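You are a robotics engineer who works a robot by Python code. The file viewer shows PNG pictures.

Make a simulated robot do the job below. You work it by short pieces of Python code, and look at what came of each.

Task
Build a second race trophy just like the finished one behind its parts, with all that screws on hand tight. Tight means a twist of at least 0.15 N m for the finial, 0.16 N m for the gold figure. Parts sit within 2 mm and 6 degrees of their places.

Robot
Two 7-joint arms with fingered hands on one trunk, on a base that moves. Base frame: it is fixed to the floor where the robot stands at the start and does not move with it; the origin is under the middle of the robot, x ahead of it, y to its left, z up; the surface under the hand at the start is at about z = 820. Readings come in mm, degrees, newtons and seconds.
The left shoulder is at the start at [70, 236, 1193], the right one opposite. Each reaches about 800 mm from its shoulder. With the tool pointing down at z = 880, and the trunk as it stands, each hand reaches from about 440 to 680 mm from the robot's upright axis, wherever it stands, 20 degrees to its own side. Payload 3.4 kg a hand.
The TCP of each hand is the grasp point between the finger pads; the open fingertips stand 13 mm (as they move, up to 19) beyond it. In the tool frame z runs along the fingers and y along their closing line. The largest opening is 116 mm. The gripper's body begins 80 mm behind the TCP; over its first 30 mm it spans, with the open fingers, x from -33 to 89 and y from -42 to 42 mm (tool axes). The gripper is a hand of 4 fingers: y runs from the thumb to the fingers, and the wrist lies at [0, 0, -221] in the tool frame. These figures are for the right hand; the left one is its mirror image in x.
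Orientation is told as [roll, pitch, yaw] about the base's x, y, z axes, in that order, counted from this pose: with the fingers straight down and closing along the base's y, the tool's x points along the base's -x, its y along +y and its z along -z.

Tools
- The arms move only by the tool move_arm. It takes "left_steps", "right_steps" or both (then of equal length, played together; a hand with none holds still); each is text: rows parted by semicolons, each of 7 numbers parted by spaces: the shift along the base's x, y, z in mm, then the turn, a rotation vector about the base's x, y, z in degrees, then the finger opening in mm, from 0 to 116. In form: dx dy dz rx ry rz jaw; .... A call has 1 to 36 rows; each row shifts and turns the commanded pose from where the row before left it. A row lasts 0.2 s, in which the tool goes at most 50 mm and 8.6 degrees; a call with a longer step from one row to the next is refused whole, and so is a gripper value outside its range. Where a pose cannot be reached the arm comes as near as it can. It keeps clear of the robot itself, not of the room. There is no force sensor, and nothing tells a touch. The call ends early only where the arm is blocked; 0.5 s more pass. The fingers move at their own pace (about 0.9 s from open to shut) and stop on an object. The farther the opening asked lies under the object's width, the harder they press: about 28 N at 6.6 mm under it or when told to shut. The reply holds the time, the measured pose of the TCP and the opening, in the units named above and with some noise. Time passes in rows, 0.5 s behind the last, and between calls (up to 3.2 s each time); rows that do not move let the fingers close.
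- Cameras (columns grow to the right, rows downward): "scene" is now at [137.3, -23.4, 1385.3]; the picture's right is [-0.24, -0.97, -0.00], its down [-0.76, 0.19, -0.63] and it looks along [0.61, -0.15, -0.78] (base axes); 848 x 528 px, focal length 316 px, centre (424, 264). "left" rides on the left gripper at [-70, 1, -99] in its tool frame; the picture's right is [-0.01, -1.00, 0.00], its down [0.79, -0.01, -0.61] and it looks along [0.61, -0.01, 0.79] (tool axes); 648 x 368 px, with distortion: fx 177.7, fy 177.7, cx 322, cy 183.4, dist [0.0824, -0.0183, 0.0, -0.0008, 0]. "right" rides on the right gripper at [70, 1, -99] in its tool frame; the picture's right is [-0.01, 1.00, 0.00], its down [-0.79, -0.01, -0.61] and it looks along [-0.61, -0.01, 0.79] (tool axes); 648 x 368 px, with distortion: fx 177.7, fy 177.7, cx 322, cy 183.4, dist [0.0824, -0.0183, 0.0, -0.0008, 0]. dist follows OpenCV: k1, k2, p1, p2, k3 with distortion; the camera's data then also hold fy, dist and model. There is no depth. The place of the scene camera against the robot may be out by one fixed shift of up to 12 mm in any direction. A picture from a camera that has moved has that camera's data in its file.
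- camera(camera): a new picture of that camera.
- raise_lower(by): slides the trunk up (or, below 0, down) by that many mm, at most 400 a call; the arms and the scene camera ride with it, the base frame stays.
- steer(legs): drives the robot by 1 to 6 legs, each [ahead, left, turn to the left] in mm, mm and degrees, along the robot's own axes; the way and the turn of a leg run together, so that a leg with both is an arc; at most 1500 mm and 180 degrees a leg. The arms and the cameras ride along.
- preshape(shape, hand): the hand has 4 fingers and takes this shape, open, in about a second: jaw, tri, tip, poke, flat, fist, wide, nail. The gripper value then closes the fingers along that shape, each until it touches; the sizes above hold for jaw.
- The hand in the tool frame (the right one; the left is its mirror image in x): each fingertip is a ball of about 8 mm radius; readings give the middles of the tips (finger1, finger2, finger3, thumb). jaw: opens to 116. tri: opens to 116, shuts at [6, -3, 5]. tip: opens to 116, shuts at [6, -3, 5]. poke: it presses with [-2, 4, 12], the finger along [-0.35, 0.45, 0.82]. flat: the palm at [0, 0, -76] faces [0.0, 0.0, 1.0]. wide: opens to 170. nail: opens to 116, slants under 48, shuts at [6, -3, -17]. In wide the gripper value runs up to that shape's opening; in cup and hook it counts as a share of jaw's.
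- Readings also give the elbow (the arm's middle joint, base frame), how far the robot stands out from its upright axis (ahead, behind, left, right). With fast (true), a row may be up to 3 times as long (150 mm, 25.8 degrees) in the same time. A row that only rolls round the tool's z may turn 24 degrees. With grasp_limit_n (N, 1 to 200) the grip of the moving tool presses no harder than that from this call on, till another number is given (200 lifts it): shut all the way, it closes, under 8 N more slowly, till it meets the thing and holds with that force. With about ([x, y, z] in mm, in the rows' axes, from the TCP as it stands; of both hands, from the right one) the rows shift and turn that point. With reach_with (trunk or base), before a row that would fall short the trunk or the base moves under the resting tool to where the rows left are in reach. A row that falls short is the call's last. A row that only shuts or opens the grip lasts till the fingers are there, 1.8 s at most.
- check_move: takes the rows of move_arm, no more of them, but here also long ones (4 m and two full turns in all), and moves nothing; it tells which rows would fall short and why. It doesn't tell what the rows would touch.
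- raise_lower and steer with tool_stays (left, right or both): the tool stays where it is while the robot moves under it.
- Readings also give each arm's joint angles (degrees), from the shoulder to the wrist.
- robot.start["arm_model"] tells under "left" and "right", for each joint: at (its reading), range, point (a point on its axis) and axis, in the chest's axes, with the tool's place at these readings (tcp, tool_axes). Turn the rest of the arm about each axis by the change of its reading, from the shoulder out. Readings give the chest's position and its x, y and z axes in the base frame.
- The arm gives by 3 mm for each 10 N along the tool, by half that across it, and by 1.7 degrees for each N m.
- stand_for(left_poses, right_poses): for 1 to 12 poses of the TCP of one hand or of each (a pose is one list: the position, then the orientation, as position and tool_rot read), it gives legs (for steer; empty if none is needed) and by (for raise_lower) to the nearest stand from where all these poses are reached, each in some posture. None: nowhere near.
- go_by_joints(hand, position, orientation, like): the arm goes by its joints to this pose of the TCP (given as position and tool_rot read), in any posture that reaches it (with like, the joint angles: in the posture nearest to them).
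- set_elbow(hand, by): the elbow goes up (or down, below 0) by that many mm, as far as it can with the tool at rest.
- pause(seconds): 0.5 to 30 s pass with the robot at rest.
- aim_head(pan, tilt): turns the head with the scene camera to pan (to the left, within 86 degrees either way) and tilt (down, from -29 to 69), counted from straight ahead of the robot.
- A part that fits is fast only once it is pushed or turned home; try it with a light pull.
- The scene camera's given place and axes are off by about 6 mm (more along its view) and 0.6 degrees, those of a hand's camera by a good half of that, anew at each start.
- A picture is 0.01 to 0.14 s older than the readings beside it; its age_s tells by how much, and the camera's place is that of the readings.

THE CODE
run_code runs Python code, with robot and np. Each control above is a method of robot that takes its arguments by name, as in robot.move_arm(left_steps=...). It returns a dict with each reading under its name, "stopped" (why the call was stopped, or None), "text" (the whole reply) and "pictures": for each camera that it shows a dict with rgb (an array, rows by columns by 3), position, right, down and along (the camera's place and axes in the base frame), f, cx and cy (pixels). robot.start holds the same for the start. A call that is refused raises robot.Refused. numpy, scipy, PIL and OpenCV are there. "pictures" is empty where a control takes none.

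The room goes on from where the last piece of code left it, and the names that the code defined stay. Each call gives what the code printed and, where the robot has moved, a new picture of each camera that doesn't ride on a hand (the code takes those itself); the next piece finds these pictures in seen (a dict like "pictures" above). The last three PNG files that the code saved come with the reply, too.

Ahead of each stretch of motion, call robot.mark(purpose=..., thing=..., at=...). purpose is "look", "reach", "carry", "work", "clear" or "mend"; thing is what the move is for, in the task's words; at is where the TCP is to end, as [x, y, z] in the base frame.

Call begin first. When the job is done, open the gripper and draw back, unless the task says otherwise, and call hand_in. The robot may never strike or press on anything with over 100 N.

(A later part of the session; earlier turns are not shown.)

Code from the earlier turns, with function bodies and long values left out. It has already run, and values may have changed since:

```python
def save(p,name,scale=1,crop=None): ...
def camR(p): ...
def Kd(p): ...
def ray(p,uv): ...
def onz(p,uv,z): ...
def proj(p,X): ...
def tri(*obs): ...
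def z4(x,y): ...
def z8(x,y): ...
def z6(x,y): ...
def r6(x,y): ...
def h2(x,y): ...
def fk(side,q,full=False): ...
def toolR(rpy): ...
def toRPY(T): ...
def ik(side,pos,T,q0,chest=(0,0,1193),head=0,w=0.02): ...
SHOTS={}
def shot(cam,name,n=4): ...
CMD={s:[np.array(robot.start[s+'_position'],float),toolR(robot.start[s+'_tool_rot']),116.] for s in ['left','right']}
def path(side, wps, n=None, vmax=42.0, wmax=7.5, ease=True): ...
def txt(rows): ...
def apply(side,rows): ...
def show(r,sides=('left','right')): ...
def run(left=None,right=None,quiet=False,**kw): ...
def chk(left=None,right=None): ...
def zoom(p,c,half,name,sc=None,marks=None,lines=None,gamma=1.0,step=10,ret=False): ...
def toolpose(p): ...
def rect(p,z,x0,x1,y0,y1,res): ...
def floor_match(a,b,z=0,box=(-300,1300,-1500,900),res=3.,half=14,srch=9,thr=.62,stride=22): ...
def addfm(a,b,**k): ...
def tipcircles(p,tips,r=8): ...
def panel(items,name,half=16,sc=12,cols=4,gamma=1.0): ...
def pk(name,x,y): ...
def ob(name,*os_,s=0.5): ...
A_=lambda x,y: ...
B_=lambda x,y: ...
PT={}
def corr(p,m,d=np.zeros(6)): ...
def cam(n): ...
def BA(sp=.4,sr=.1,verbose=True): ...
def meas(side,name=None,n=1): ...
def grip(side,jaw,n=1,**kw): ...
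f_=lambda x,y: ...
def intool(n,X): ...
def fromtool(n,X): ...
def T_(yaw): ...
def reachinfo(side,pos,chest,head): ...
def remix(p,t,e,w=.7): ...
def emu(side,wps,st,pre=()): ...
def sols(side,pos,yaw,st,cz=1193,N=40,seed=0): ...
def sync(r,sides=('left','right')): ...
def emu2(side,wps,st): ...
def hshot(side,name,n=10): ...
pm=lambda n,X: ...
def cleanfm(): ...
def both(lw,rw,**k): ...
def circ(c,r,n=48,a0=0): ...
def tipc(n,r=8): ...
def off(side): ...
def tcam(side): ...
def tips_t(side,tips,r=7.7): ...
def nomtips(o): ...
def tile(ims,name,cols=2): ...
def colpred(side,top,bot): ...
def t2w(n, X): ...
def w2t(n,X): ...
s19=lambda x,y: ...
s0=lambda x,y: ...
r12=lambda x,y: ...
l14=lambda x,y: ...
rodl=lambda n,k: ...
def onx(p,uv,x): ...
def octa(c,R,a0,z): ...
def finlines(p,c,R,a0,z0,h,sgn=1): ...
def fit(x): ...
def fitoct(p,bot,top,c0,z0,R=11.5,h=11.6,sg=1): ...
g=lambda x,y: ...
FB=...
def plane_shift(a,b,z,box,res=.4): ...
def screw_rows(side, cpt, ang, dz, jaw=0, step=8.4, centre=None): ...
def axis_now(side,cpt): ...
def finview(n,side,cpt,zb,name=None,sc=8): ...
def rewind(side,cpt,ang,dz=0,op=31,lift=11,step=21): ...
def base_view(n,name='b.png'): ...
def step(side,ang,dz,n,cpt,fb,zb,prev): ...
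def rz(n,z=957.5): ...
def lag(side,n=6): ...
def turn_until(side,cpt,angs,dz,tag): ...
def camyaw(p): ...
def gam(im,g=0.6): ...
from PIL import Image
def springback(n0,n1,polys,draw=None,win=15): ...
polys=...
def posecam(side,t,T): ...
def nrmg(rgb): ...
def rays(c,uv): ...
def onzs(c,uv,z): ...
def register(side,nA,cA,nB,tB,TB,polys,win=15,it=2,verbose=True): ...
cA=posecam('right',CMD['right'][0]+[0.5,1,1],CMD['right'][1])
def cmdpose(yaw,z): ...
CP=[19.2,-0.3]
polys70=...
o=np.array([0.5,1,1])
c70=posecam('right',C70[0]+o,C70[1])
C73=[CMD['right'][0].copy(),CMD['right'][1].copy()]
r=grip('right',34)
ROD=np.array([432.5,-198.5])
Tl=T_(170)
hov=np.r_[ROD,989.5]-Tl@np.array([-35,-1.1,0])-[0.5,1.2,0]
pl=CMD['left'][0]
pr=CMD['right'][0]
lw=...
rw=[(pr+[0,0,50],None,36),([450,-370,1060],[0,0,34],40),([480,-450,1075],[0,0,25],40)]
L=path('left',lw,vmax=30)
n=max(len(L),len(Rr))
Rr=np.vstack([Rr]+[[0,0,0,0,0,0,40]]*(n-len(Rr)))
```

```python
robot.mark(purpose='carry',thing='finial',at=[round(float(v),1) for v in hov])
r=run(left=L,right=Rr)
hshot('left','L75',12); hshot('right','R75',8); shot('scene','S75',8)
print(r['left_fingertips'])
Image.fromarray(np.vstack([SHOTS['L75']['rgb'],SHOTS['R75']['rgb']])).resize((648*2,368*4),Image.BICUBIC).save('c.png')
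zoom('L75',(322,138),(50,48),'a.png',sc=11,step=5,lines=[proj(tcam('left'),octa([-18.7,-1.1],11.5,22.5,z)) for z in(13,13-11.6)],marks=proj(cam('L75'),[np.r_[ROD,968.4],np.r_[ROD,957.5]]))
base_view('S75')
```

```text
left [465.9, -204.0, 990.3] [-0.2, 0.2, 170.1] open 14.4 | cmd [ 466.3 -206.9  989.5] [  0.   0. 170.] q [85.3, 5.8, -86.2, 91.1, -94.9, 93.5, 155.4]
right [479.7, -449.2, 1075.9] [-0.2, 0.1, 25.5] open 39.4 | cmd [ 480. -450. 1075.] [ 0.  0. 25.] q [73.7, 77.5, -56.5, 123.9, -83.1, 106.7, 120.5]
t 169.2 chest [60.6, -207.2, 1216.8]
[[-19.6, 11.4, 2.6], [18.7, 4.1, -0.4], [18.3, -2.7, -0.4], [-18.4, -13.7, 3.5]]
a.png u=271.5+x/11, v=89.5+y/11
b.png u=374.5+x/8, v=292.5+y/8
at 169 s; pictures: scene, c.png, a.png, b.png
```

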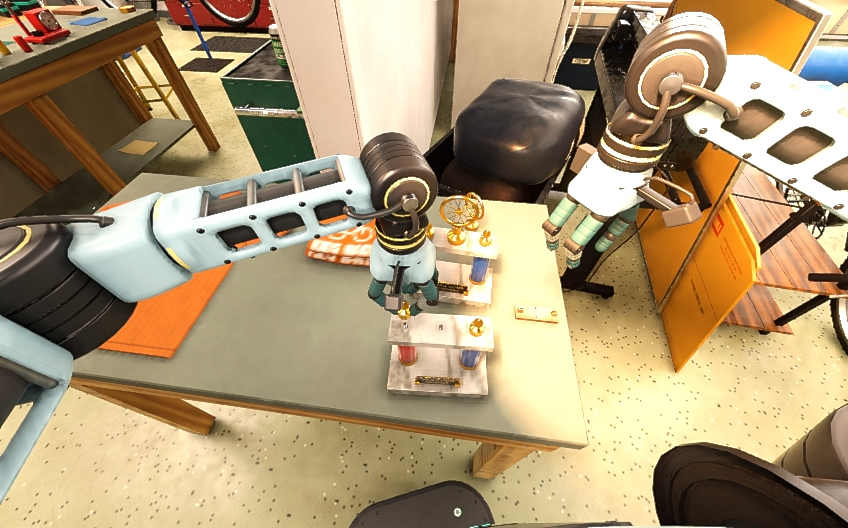

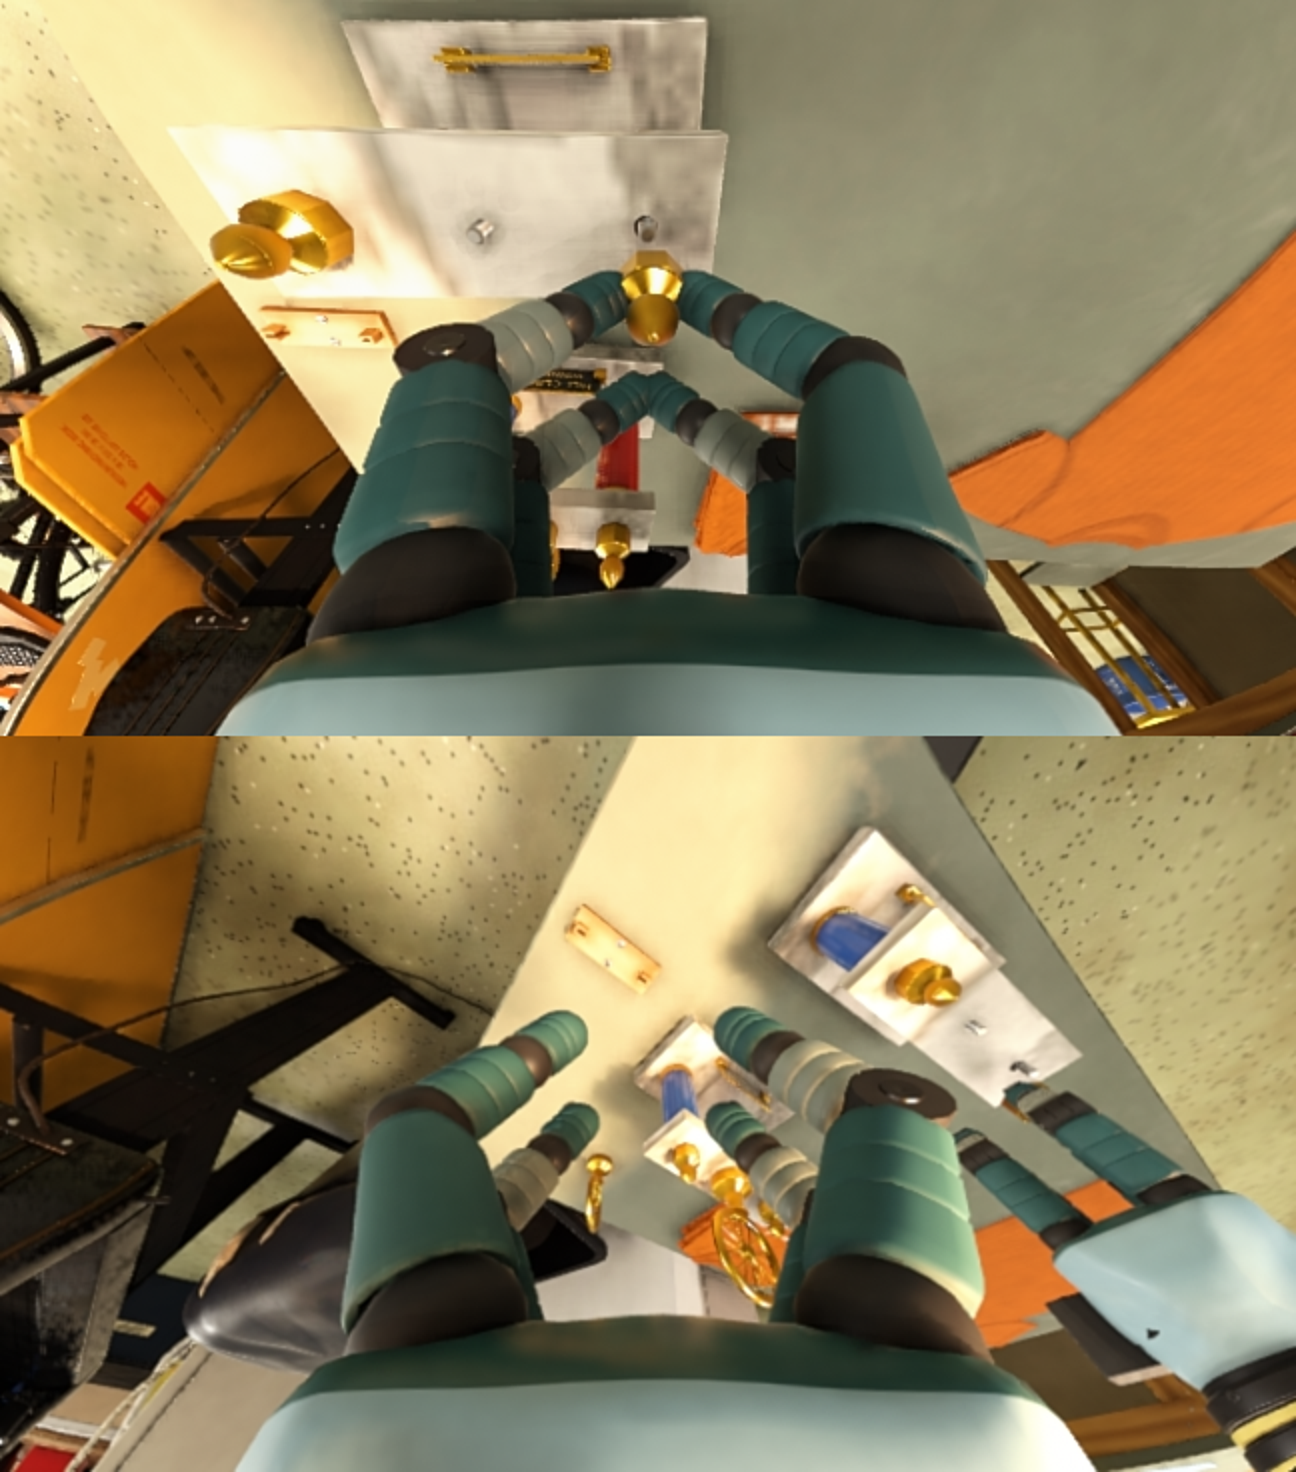

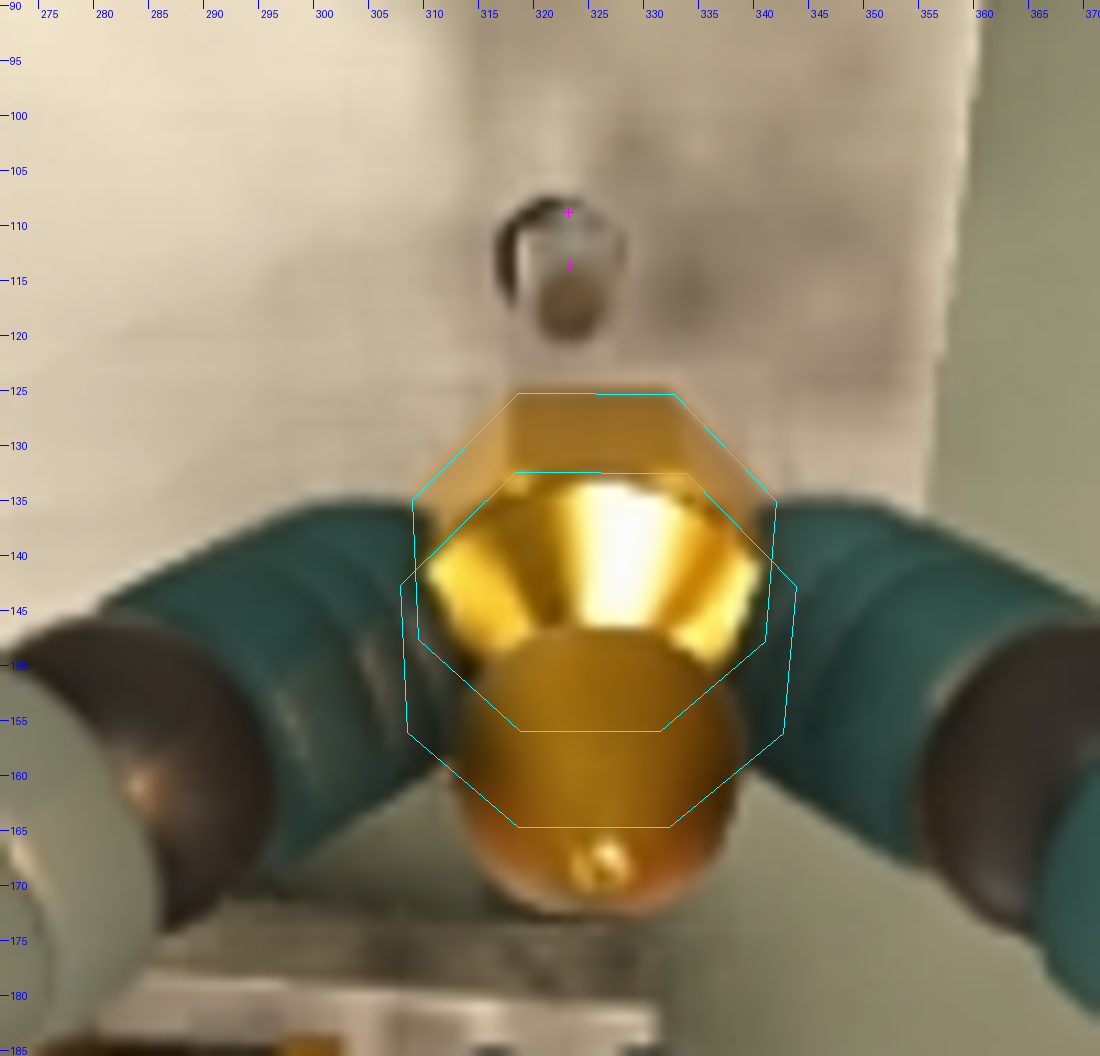

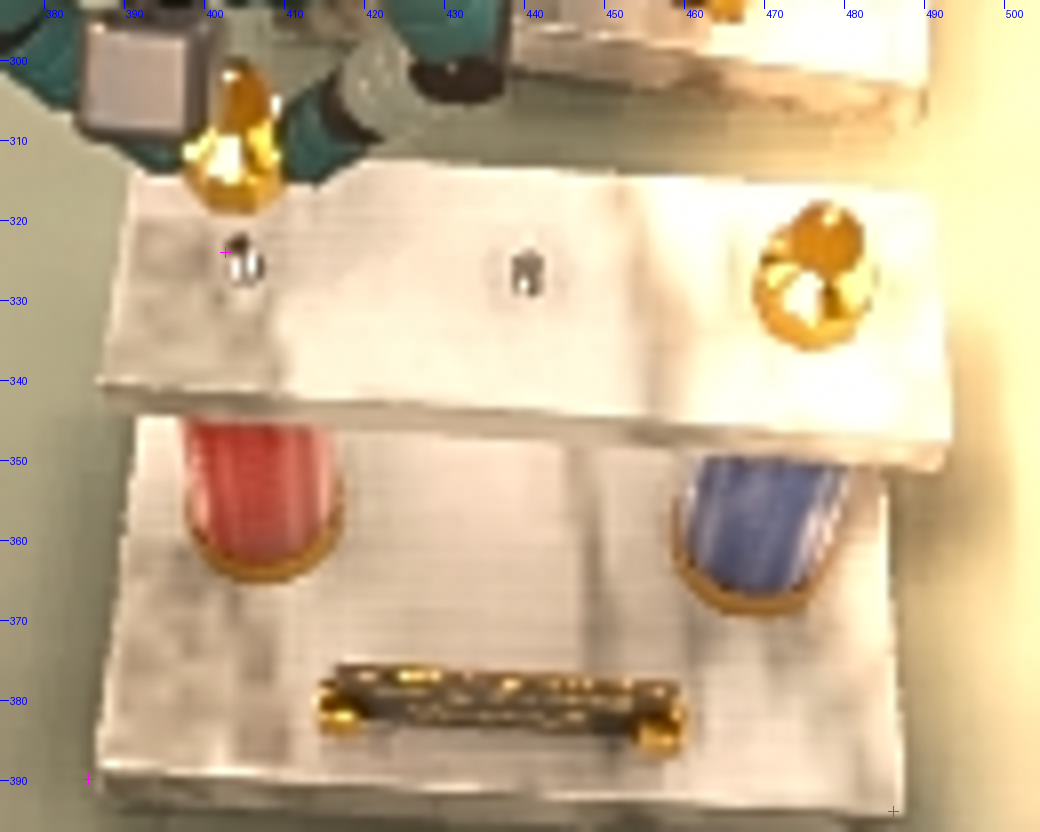

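```python
tc=tcam('left')
for z in (20.8,21.8,22.8):
    print(z,onz(tc,[323.4,117.4],z).round(2),onz(tc,[322.5,112.7],z+10.9).round(2))
print(fitoct(tc,[(317.7,124.6),(332.6,124.6)],[(317.7,132.3),(333.6,132.3)],[-19,-1],13,sg=-1))
# depth check from the spacing of the two rods / plate width
for z in (31,32.7,34):
    a=onz(tc,[322.5,112.7],z); s=onz(tc,[240.0,115.0],z); print(z,np.linalg.norm(a-s).round(2))
zoom('L75',(240,116),(20,16),'a.png',sc=20,step=5)
zoom('L75',(322,116),(20,16),'b.png',sc=20,step=5)
```

```text
20.8 [-31.6   0.3  20.8] [-31.4   0.8  31.7]
21.8 [-31.3   0.3  21.8] [-31.1   0.8  32.7]
22.8 [-31.    0.3  22.8] [-30.8   0.8  33.7]
(array([-19. ,  -0.8,  22.3]), np.float64(0.29377080564065866))
31 56.53
32.7 57.28
34 57.86
a.png u=219.5+x/20, v=99.5+y/20
b.png u=301.5+x/20, v=99.5+y/20
at 169 s; pictures: a.png, b.png
```

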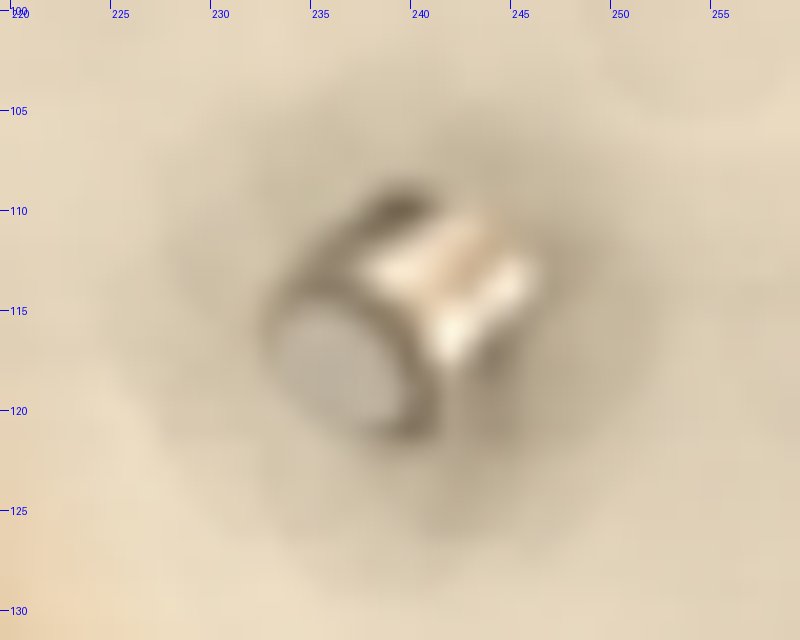

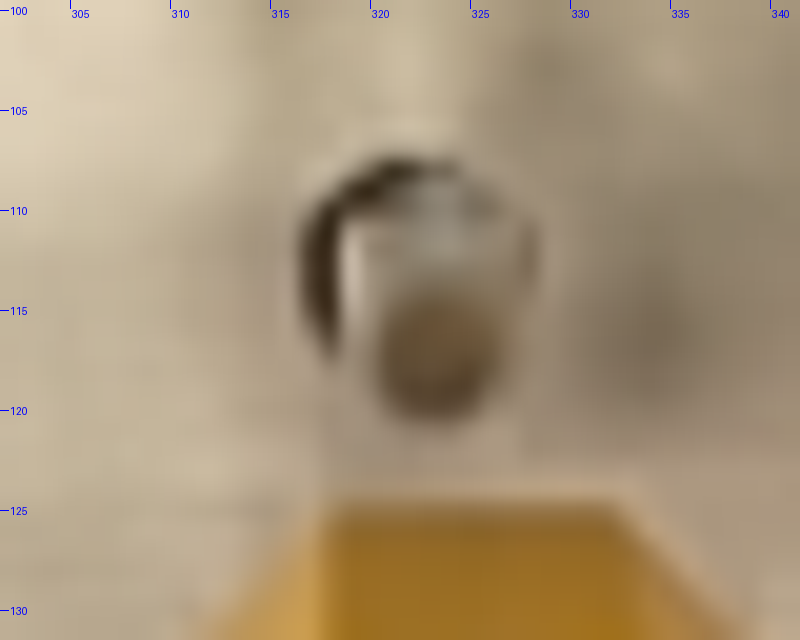

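```python
CL=[-19.0,-0.8]; FL=[-19.0,-0.8,13.0]
p=CMD['left'][0]; d=CMD['left'][1]@np.array([-12.4,1.2,0]); tgt=np.r_[(p+d)[:2],978.0]
robot.mark(purpose='carry',thing='finial',at=[round(float(v),1) for v in tgt])
rows=np.array([np.r_[d*.5+[0,0,-1],0,0,0,0],np.r_[d*.5+[0,0,-2],0,0,0,0],[0,0,-2.5,0,0,0,0],[0,0,-3,0,0,0,0],[0,0,-3,0,0,0,0]])
r=run(left=rows); print(r['left_fingertips'],axis_now('left',CL))
hshot('left','L76',12); hshot('right','R76',8); shot('scene','S76',8)
tile([finview(k,'left',FL[:2],FL[2],sc=8) for k in['L75','L76']],'a.png',2); base_view('S76')
```

```text
left [452.1, -202.5, 978.0] [-0.2, 0.1, 170.0] open 14.4 | cmd [ 453.9 -205.9  978. ] [  0.   0. 170.] q [84.5, 6.7, -86.4, 94.3, -95.4, 93.4, 157.7]
t 170.7 chest [60.5, -207.1, 1209.5]
[[-19.3, 10.5, 2.3], [18.7, 4.1, -0.4], [18.3, -2.7, -0.4], [-18.7, -14.1, 3.1]] [ 433.5 -198.4  978. ]
b.png u=374.5+x/8, v=292.5+y/8
at 171 s; pictures: scene, a.png, b.png
```

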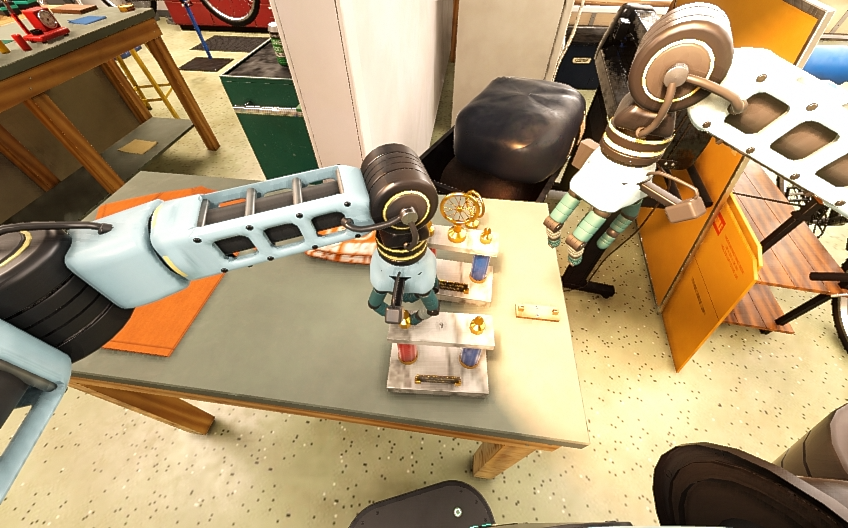

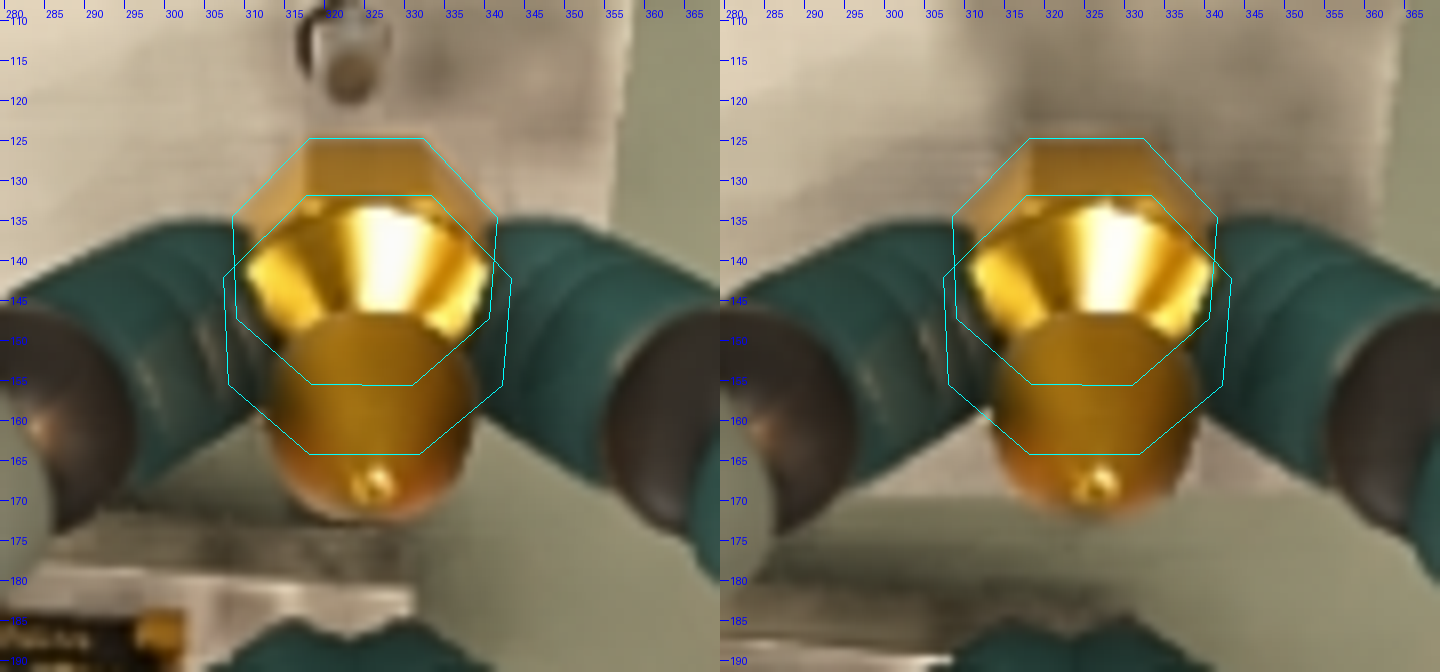

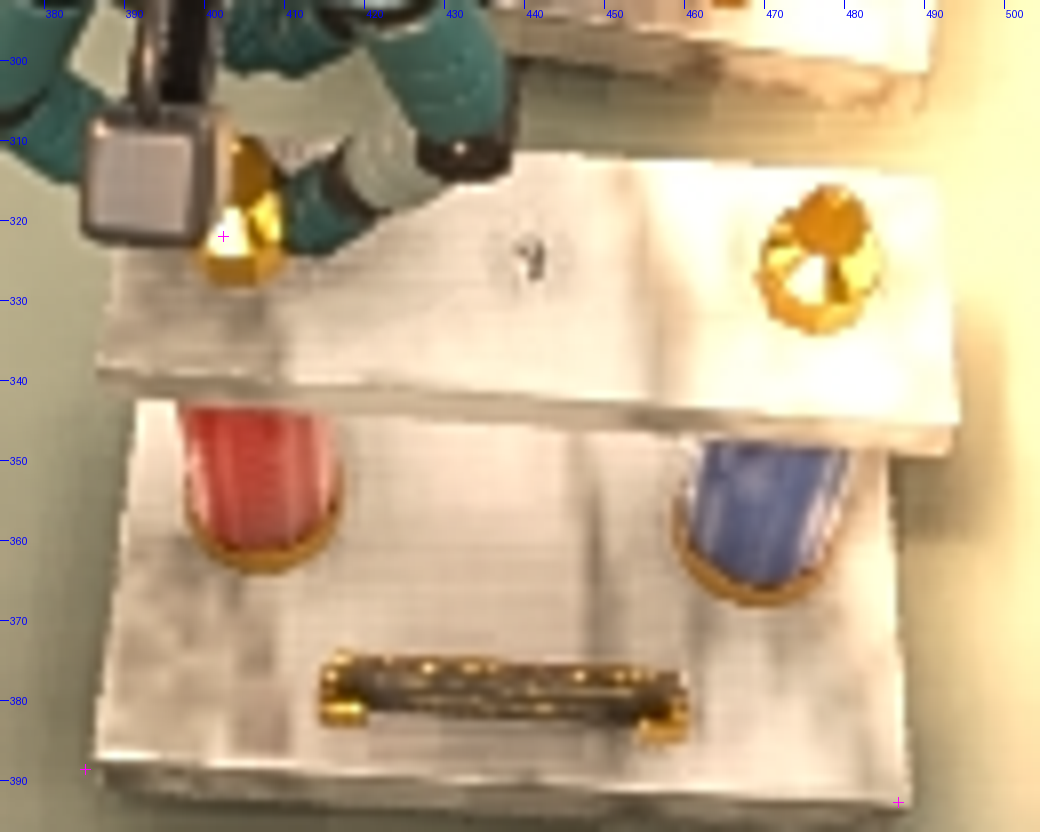

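```python
robot.mark(purpose='work',thing='finial',at=[450,-190,972.5])
r=run(left=np.array([[0,0,-2.2,0,0,0,0],[0,0,-2.3,0,0,0,0]])); print(r['left_fingertips'],axis_now('left',CL))
hshot('left','L77',8)
rows=screw_rows('left',CL,-150,-0.45); chk(rows)
r=run(left=rows); print(r['left_fingertips'],axis_now('left',CL))
hshot('left','L78',8); shot('scene','S78',8)
tile([finview(k,'left',FL[:2],FL[2],sc=8) for k in['L77','L78']],'a.png',2); base_view('S78')
```

```text
left [452.4, -202.9, 974.6] [-0.2, 0.1, 170.0] open 15.0 | cmd [ 453.9 -205.9  973.5] [  0.   0. 170.] q [84.2, 6.6, -86.8, 94.2, -95.8, 93.1, 157.7]
t 171.5 chest [61.9, -205.9, 1210.6]
[[-19.3, 10.5, 2.3], [18.7, 4.1, -0.4], [18.3, -2.7, -0.4], [-18.7, -14.1, 3.1]] [ 433.8 -198.8  974.6]
every row is in reach
left fingertips at the last pose, as now bent (base frame): [[430.0, -189.0, 971.0], [397.0, -208.0, 974.0], [400.0, -216.0, 974.0], [439.0, -212.0, 971.0]]
left [416.5, -204.6, 974.3] [0.2, -0.2, 20.0] open 13.9 | cmd [ 417.2 -207.5  973. ] [ 0.  0. 20.] q [87.1, 8.3, -90.0, 102.5, -93.2, 90.4, 14.8]
t 175.7 chest [59.3, -205.2, 1210.3]
[[-19.2, 12.7, 2.9], [18.7, 4.1, -0.4], [18.3, -2.7, -0.4], [-18.4, -13.9, 3.3]] [ 434.6 -198.9  974.4]
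b.png u=374.5+x/8, v=292.5+y/8
at 176 s; pictures: scene, a.png, b.png
```

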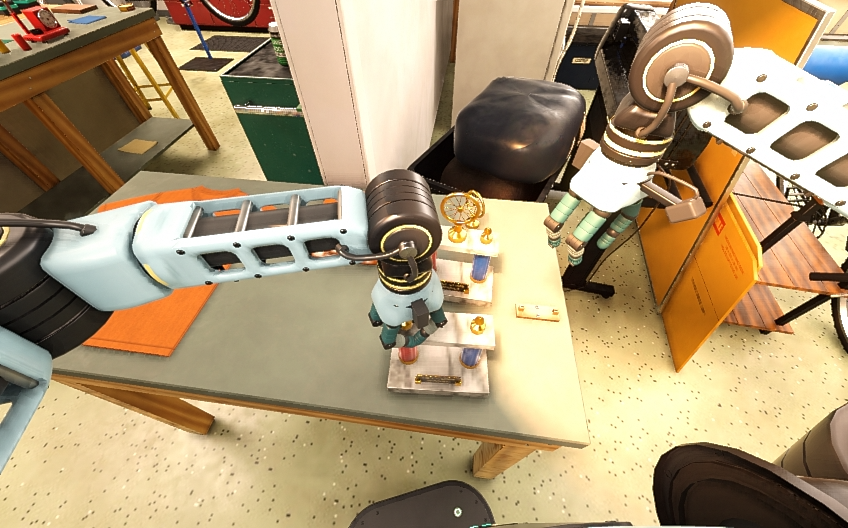

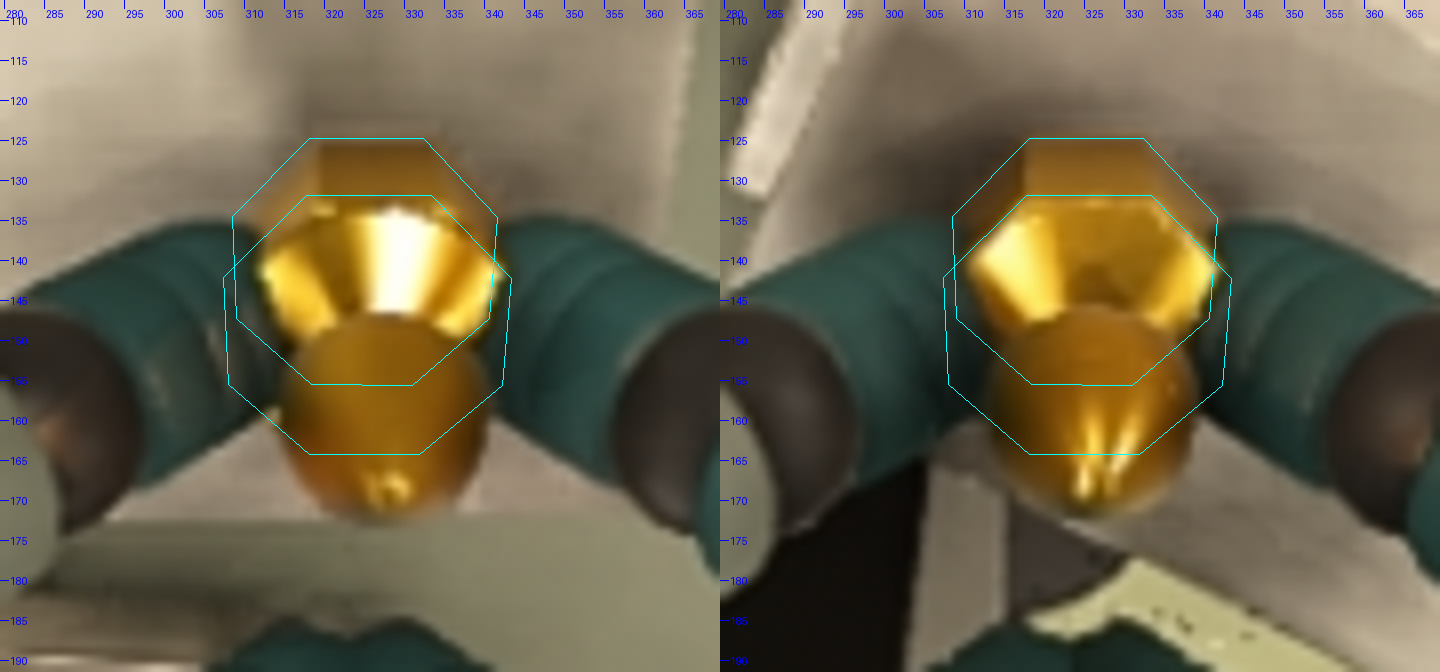

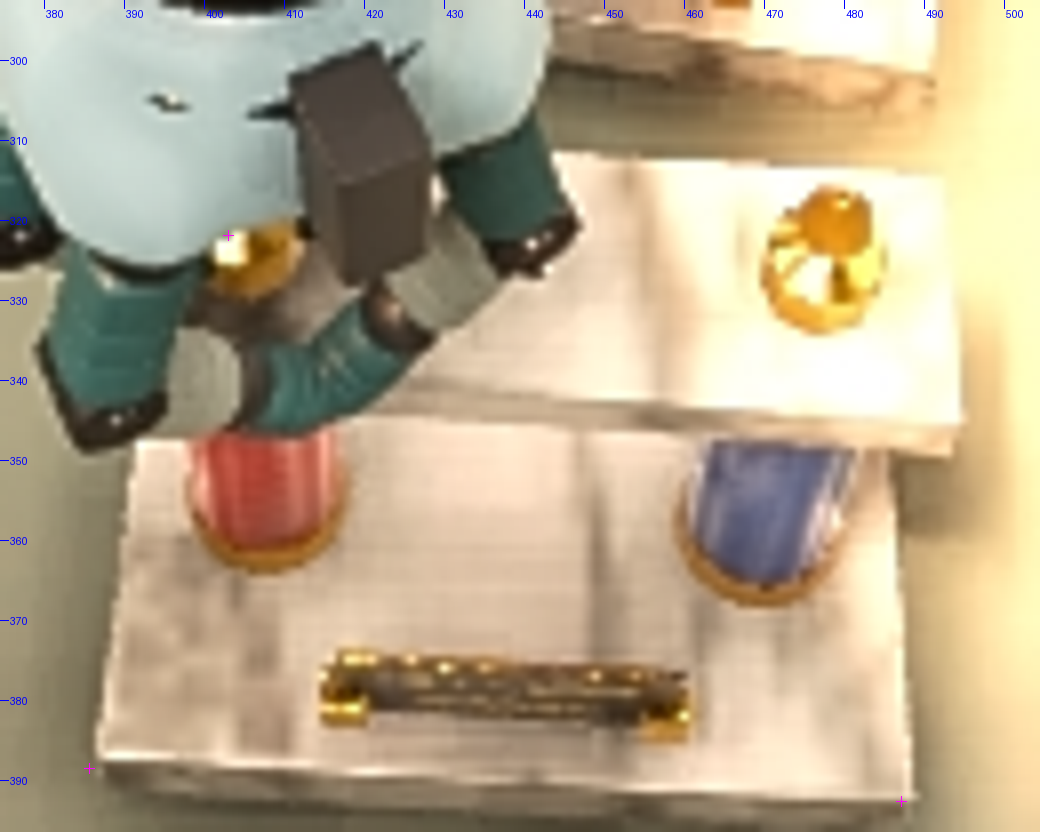

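```python
rows=screw_rows('left',CL,-175,-0.5); chk(rows)
r=run(left=rows); print(r['left_fingertips'],axis_now('left',CL))
hshot('left','L79',8)
rows=rewind('left',CL,315,dz=0)
r=run(left=rows,fast=True); print(axis_now('left',CL))
hshot('left','L80',8); shot('scene','S80',8)
tile([finview(k,'left',FL[:2],FL[2],sc=8) for k in['L79','L80']],'a.png',2); base_view('S80')
```

```text
every row is in reach
left fingertips at the last pose, as now bent (base frame): [[440.0, -211.0, 971.0], [471.0, -188.0, 974.0], [468.0, -180.0, 974.0], [430.0, -187.0, 971.0]]
left [452.6, -192.0, 973.6] [-0.1, -0.1, -154.8] open 14.0 | cmd [ 452.8 -194.5  972.5] [   0.    0. -155.] q [88.6, 9.2, -91.2, 95.9, -91.4, 88.7, -167.6]
t 180.4 chest [60.8, -207.7, 1211.0]
[[-19.1, 11.8, 3.0], [18.7, 4.1, -0.4], [18.3, -2.7, -0.4], [-17.9, -14.1, 3.7]] [ 435.1 -199.4  973.6]
left [452.6, -206.7, 972.9] [-0.1, -0.3, 160.0] open 31.6 | cmd [ 452.9 -209.1  972.5] [  0.   0. 160.] q [86.9, 6.0, -89.5, 93.2, -93.0, 90.5, 147.8]
t 185.1 chest [61.1, -208.0, 1211.0]
[ 435.  -199.4  973. ]
b.png u=374.5+x/8, v=292.5+y/8
at 185 s; pictures: scene, a.png, b.png
```

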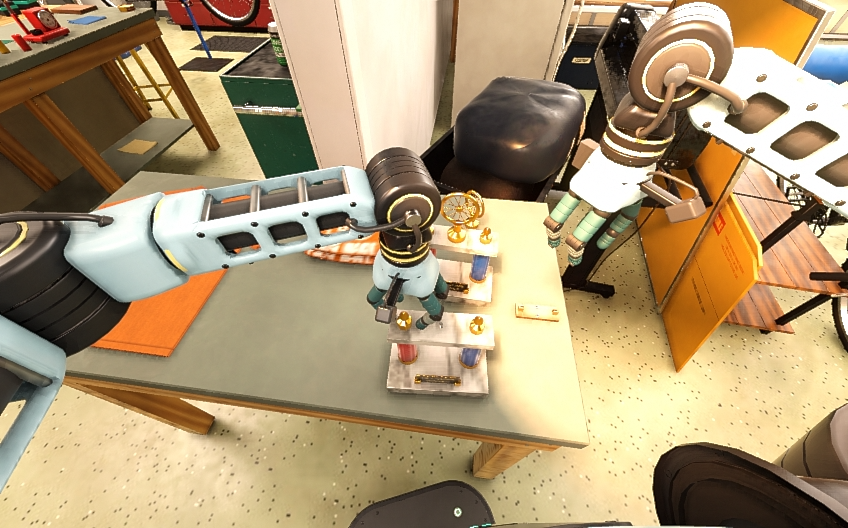

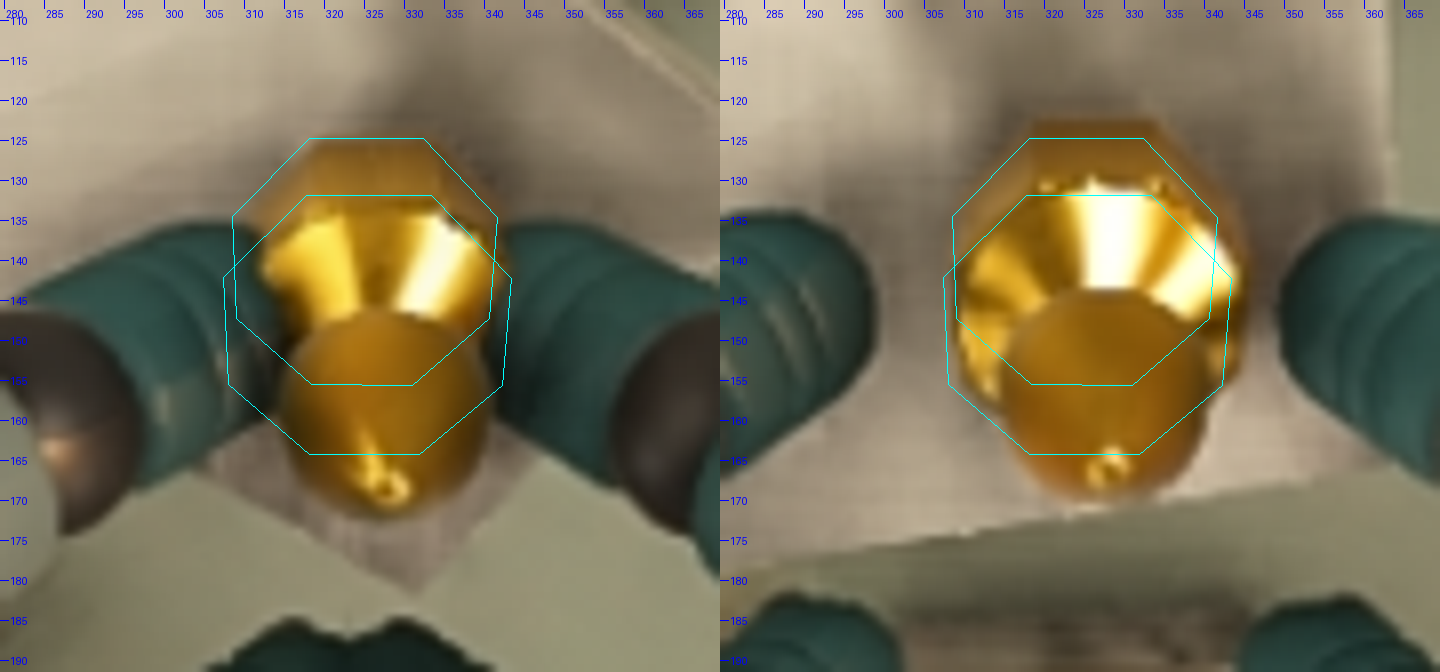

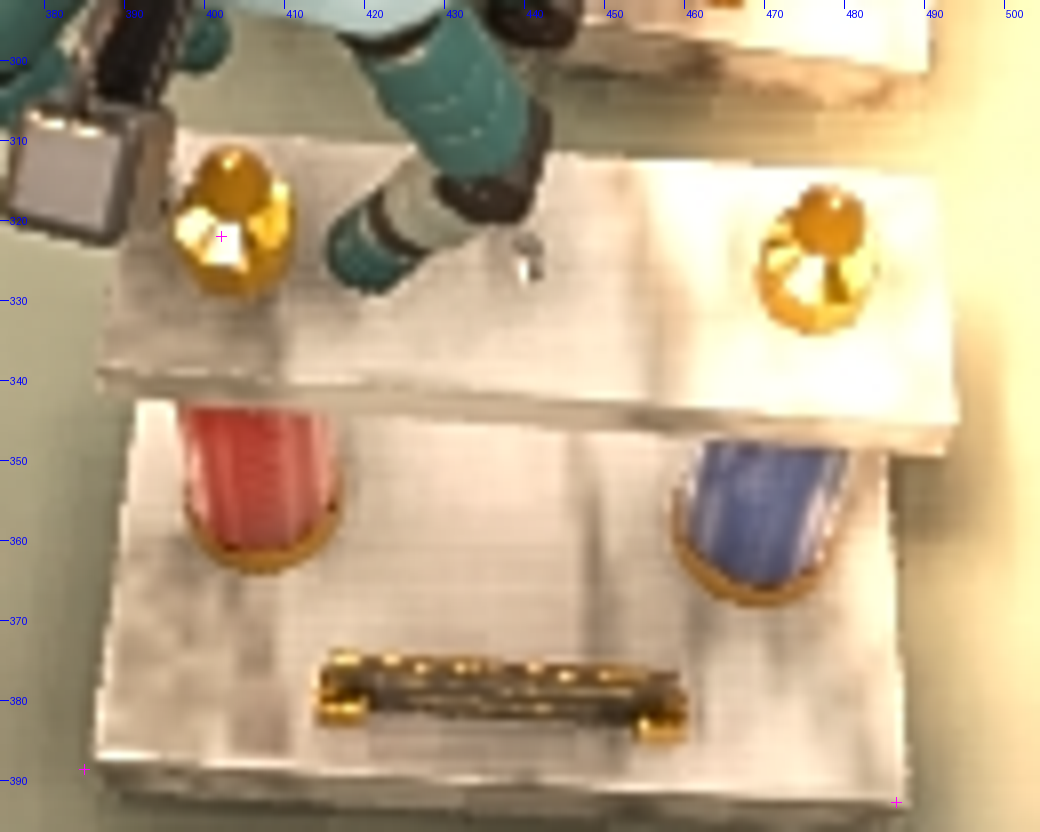

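```python
d=CMD['left'][1]@np.array([-1.1,-0.7,0])
def close_rows(d=np.zeros(3)): return np.array([np.r_[d,0,0,0,26],[0,0,0,0,0,0,20],[0,0,0,0,0,0,0]],float)
CL=[-19.1,-0.5]
r=run(left=close_rows(d),quiet=True); print(r['left_fingertips'])
rows=screw_rows('left',CL,-302,-0.9); r=run(left=rows); print(r['left_fingertips'],axis_now('left',CL))
hshot('left','L81',6)
r=run(left=rewind('left',CL,315,dz=0),fast=True); hshot('left','L82',6); shot('scene','S82',8)
tile([finview(k,'left',FL[:2],FL[2],sc=8) for k in['L81','L82']],'a.png',2); base_view('S82')
```

```text
[[-19.3, 15.2, 3.3], [19.2, 4.5, 0.1], [19.0, -4.8, 0.0], [-19.1, -15.8, 3.0]]
left [449.6, -187.0, 972.7] [0.1, -0.1, -141.9] open 19.2 | cmd [ 449.7 -189.7  971.6] [   0.    0. -142.] q [89.2, 10.3, -91.7, 97.7, -91.2, 88.2, -154.0]
t 194.1 chest [60.1, -206.9, 1210.4]
[[-19.3, 15.2, 3.3], [19.2, 4.5, 0.1], [18.6, -5.5, 0.4], [-19.1, -15.8, 3.0]] [ 434.3 -198.4  972.7]
left [453.1, -201.3, 973.6] [-0.2, -0.2, 173.2] open 30.9 | cmd [ 453.2 -203.8  971.6] [  0.   0. 173.] q [88.9, 7.3, -91.8, 94.4, -91.4, 88.3, 160.9]
t 199.0 chest [60.5, -207.5, 1212.9]
b.png u=374.5+x/8, v=292.5+y/8
at 199 s; pictures: scene, a.png, b.png
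```

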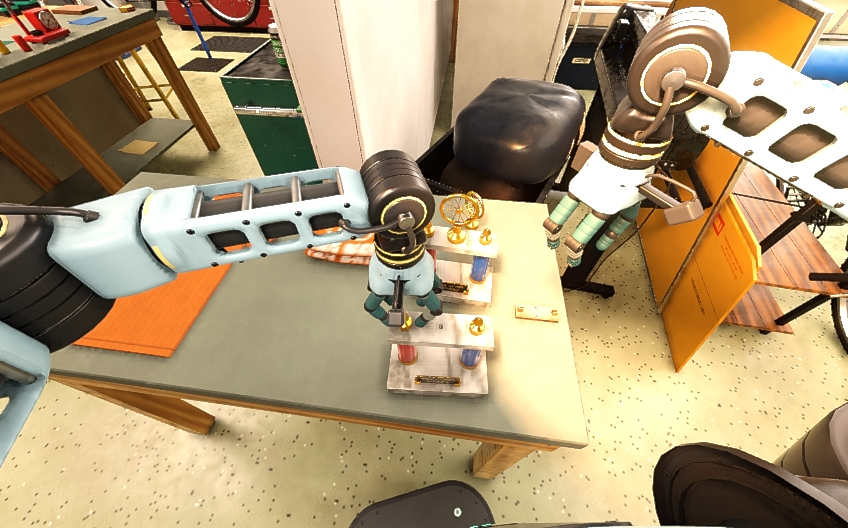

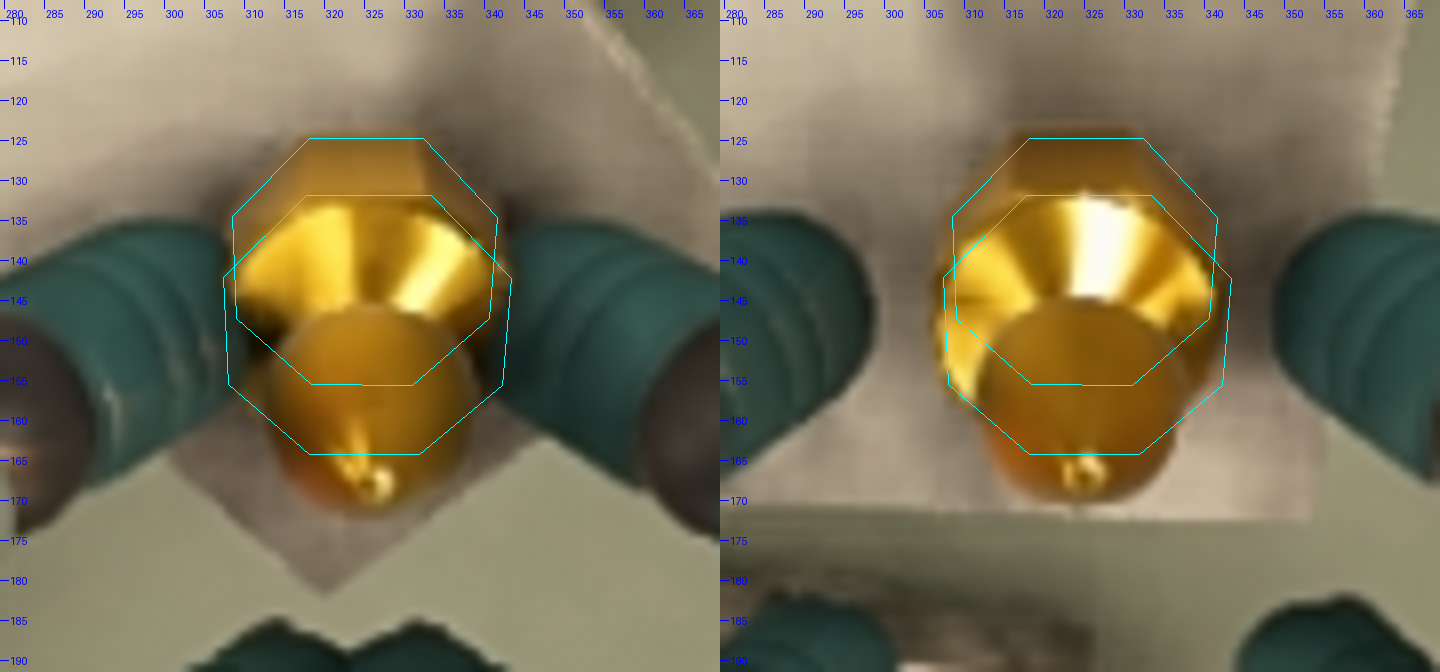

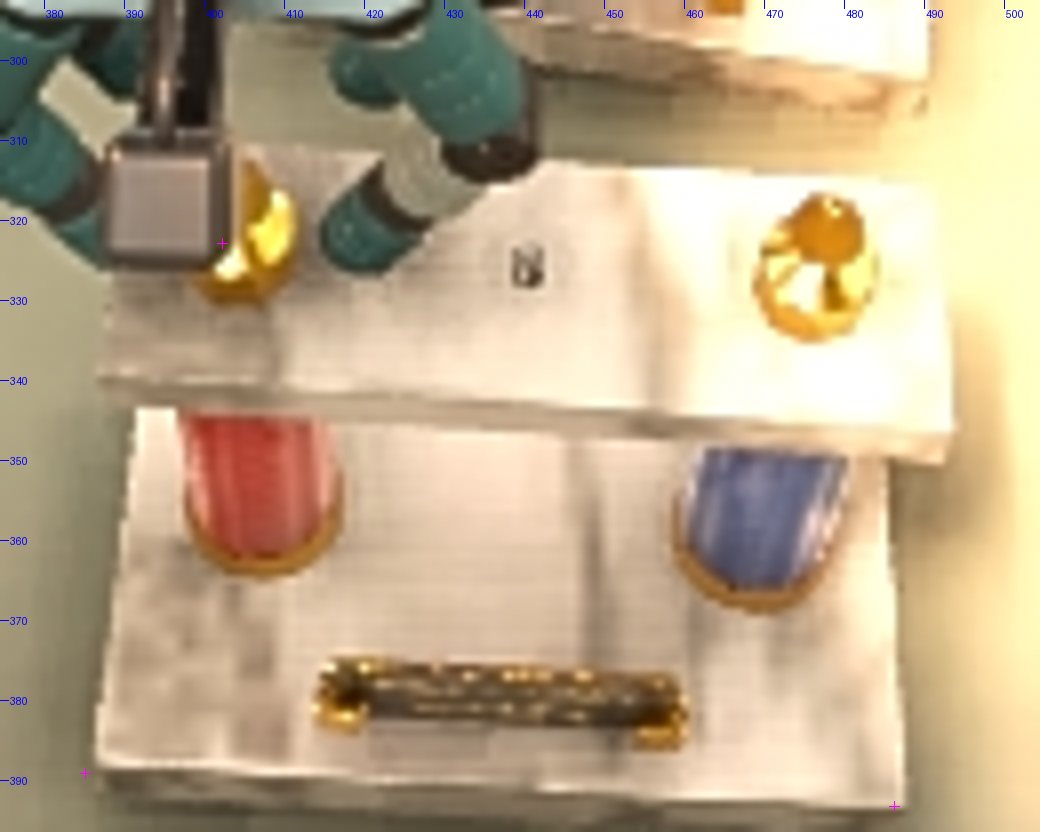

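```python
r=run(left=close_rows(),quiet=True); print(r['left_fingertips'])
rows=screw_rows('left',CL,-315,-0.9); r=run(left=rows); print(r['left_fingertips'],axis_now('left',CL))
hshot('left','L83',6)
r=run(left=rewind('left',CL,315,dz=0),fast=True); hshot('left','L84',6); shot('scene','S84',8)
tile([finview(k,'left',FL[:2],FL[2],sc=8) for k in['L83','L84']],'a.png',2); base_view('S84')
```

```text
[[-18.1, 16.5, 2.2], [19.4, 5.2, 0.2], [19.7, -6.4, -1.5], [-18.7, -15.3, 3.4]]
Traceback (most recent call last):
  File "code110", line 2, in <module>
    rows=screw_rows('left',CL,-315,-0.9); r=run(left=rows); print(r['left_fingertips'],axis_now('left',CL))
                                            ~~~^^^^^^^^^^^
  File "code5", line 52, in run
    r=robot.move_arm(**a,**kw)
Refused: the rows must be a list of 1 to 36 entries
at 200 s; pictures: scene
```

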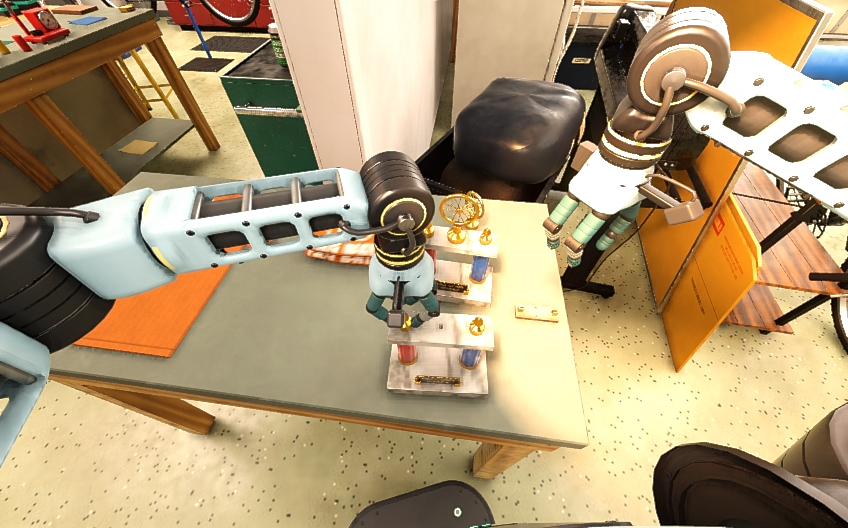

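```python
rows=screw_rows('left',CL,-315,-0.9,step=10.5); r=run(left=rows,fast=True); print(r['left_fingertips'],axis_now('left',CL))
hshot('left','L83',6)
r=run(left=rewind('left',CL,315,dz=0),fast=True); hshot('left','L84',6); shot('scene','S84',8)
tile([finview(k,'left',FL[:2],FL[2],sc=8) for k in['L83','L84']],'a.png',2); base_view('S84')
```

```text
left [449.1, -186.9, 972.4] [-0.2, -0.1, -141.7] open 18.9 | cmd [ 449.7 -189.7  970.8] [   0.    0. -142.] q [89.7, 10.3, -92.8, 97.5, -90.6, 87.2, -153.9]
t 206.8 chest [60.8, -207.8, 1212.7]
[[-19.4, 15.6, 3.3], [19.4, 5.2, 0.2], [18.9, -4.8, -0.3], [-18.7, -15.3, 3.4]] [ 433.8 -198.3  972.4]
left [454.1, -201.9, 973.3] [-0.2, 0.0, 173.3] open 30.0 | cmd [ 453.2 -203.8  970.8] [  0.   0. 173.] q [89.5, 7.0, -92.5, 94.2, -90.9, 87.6, 161.1]
t 211.5 chest [60.9, -206.7, 1214.0]
b.png u=374.5+x/8, v=292.5+y/8
at 212 s; pictures: scene, a.png, b.png
```

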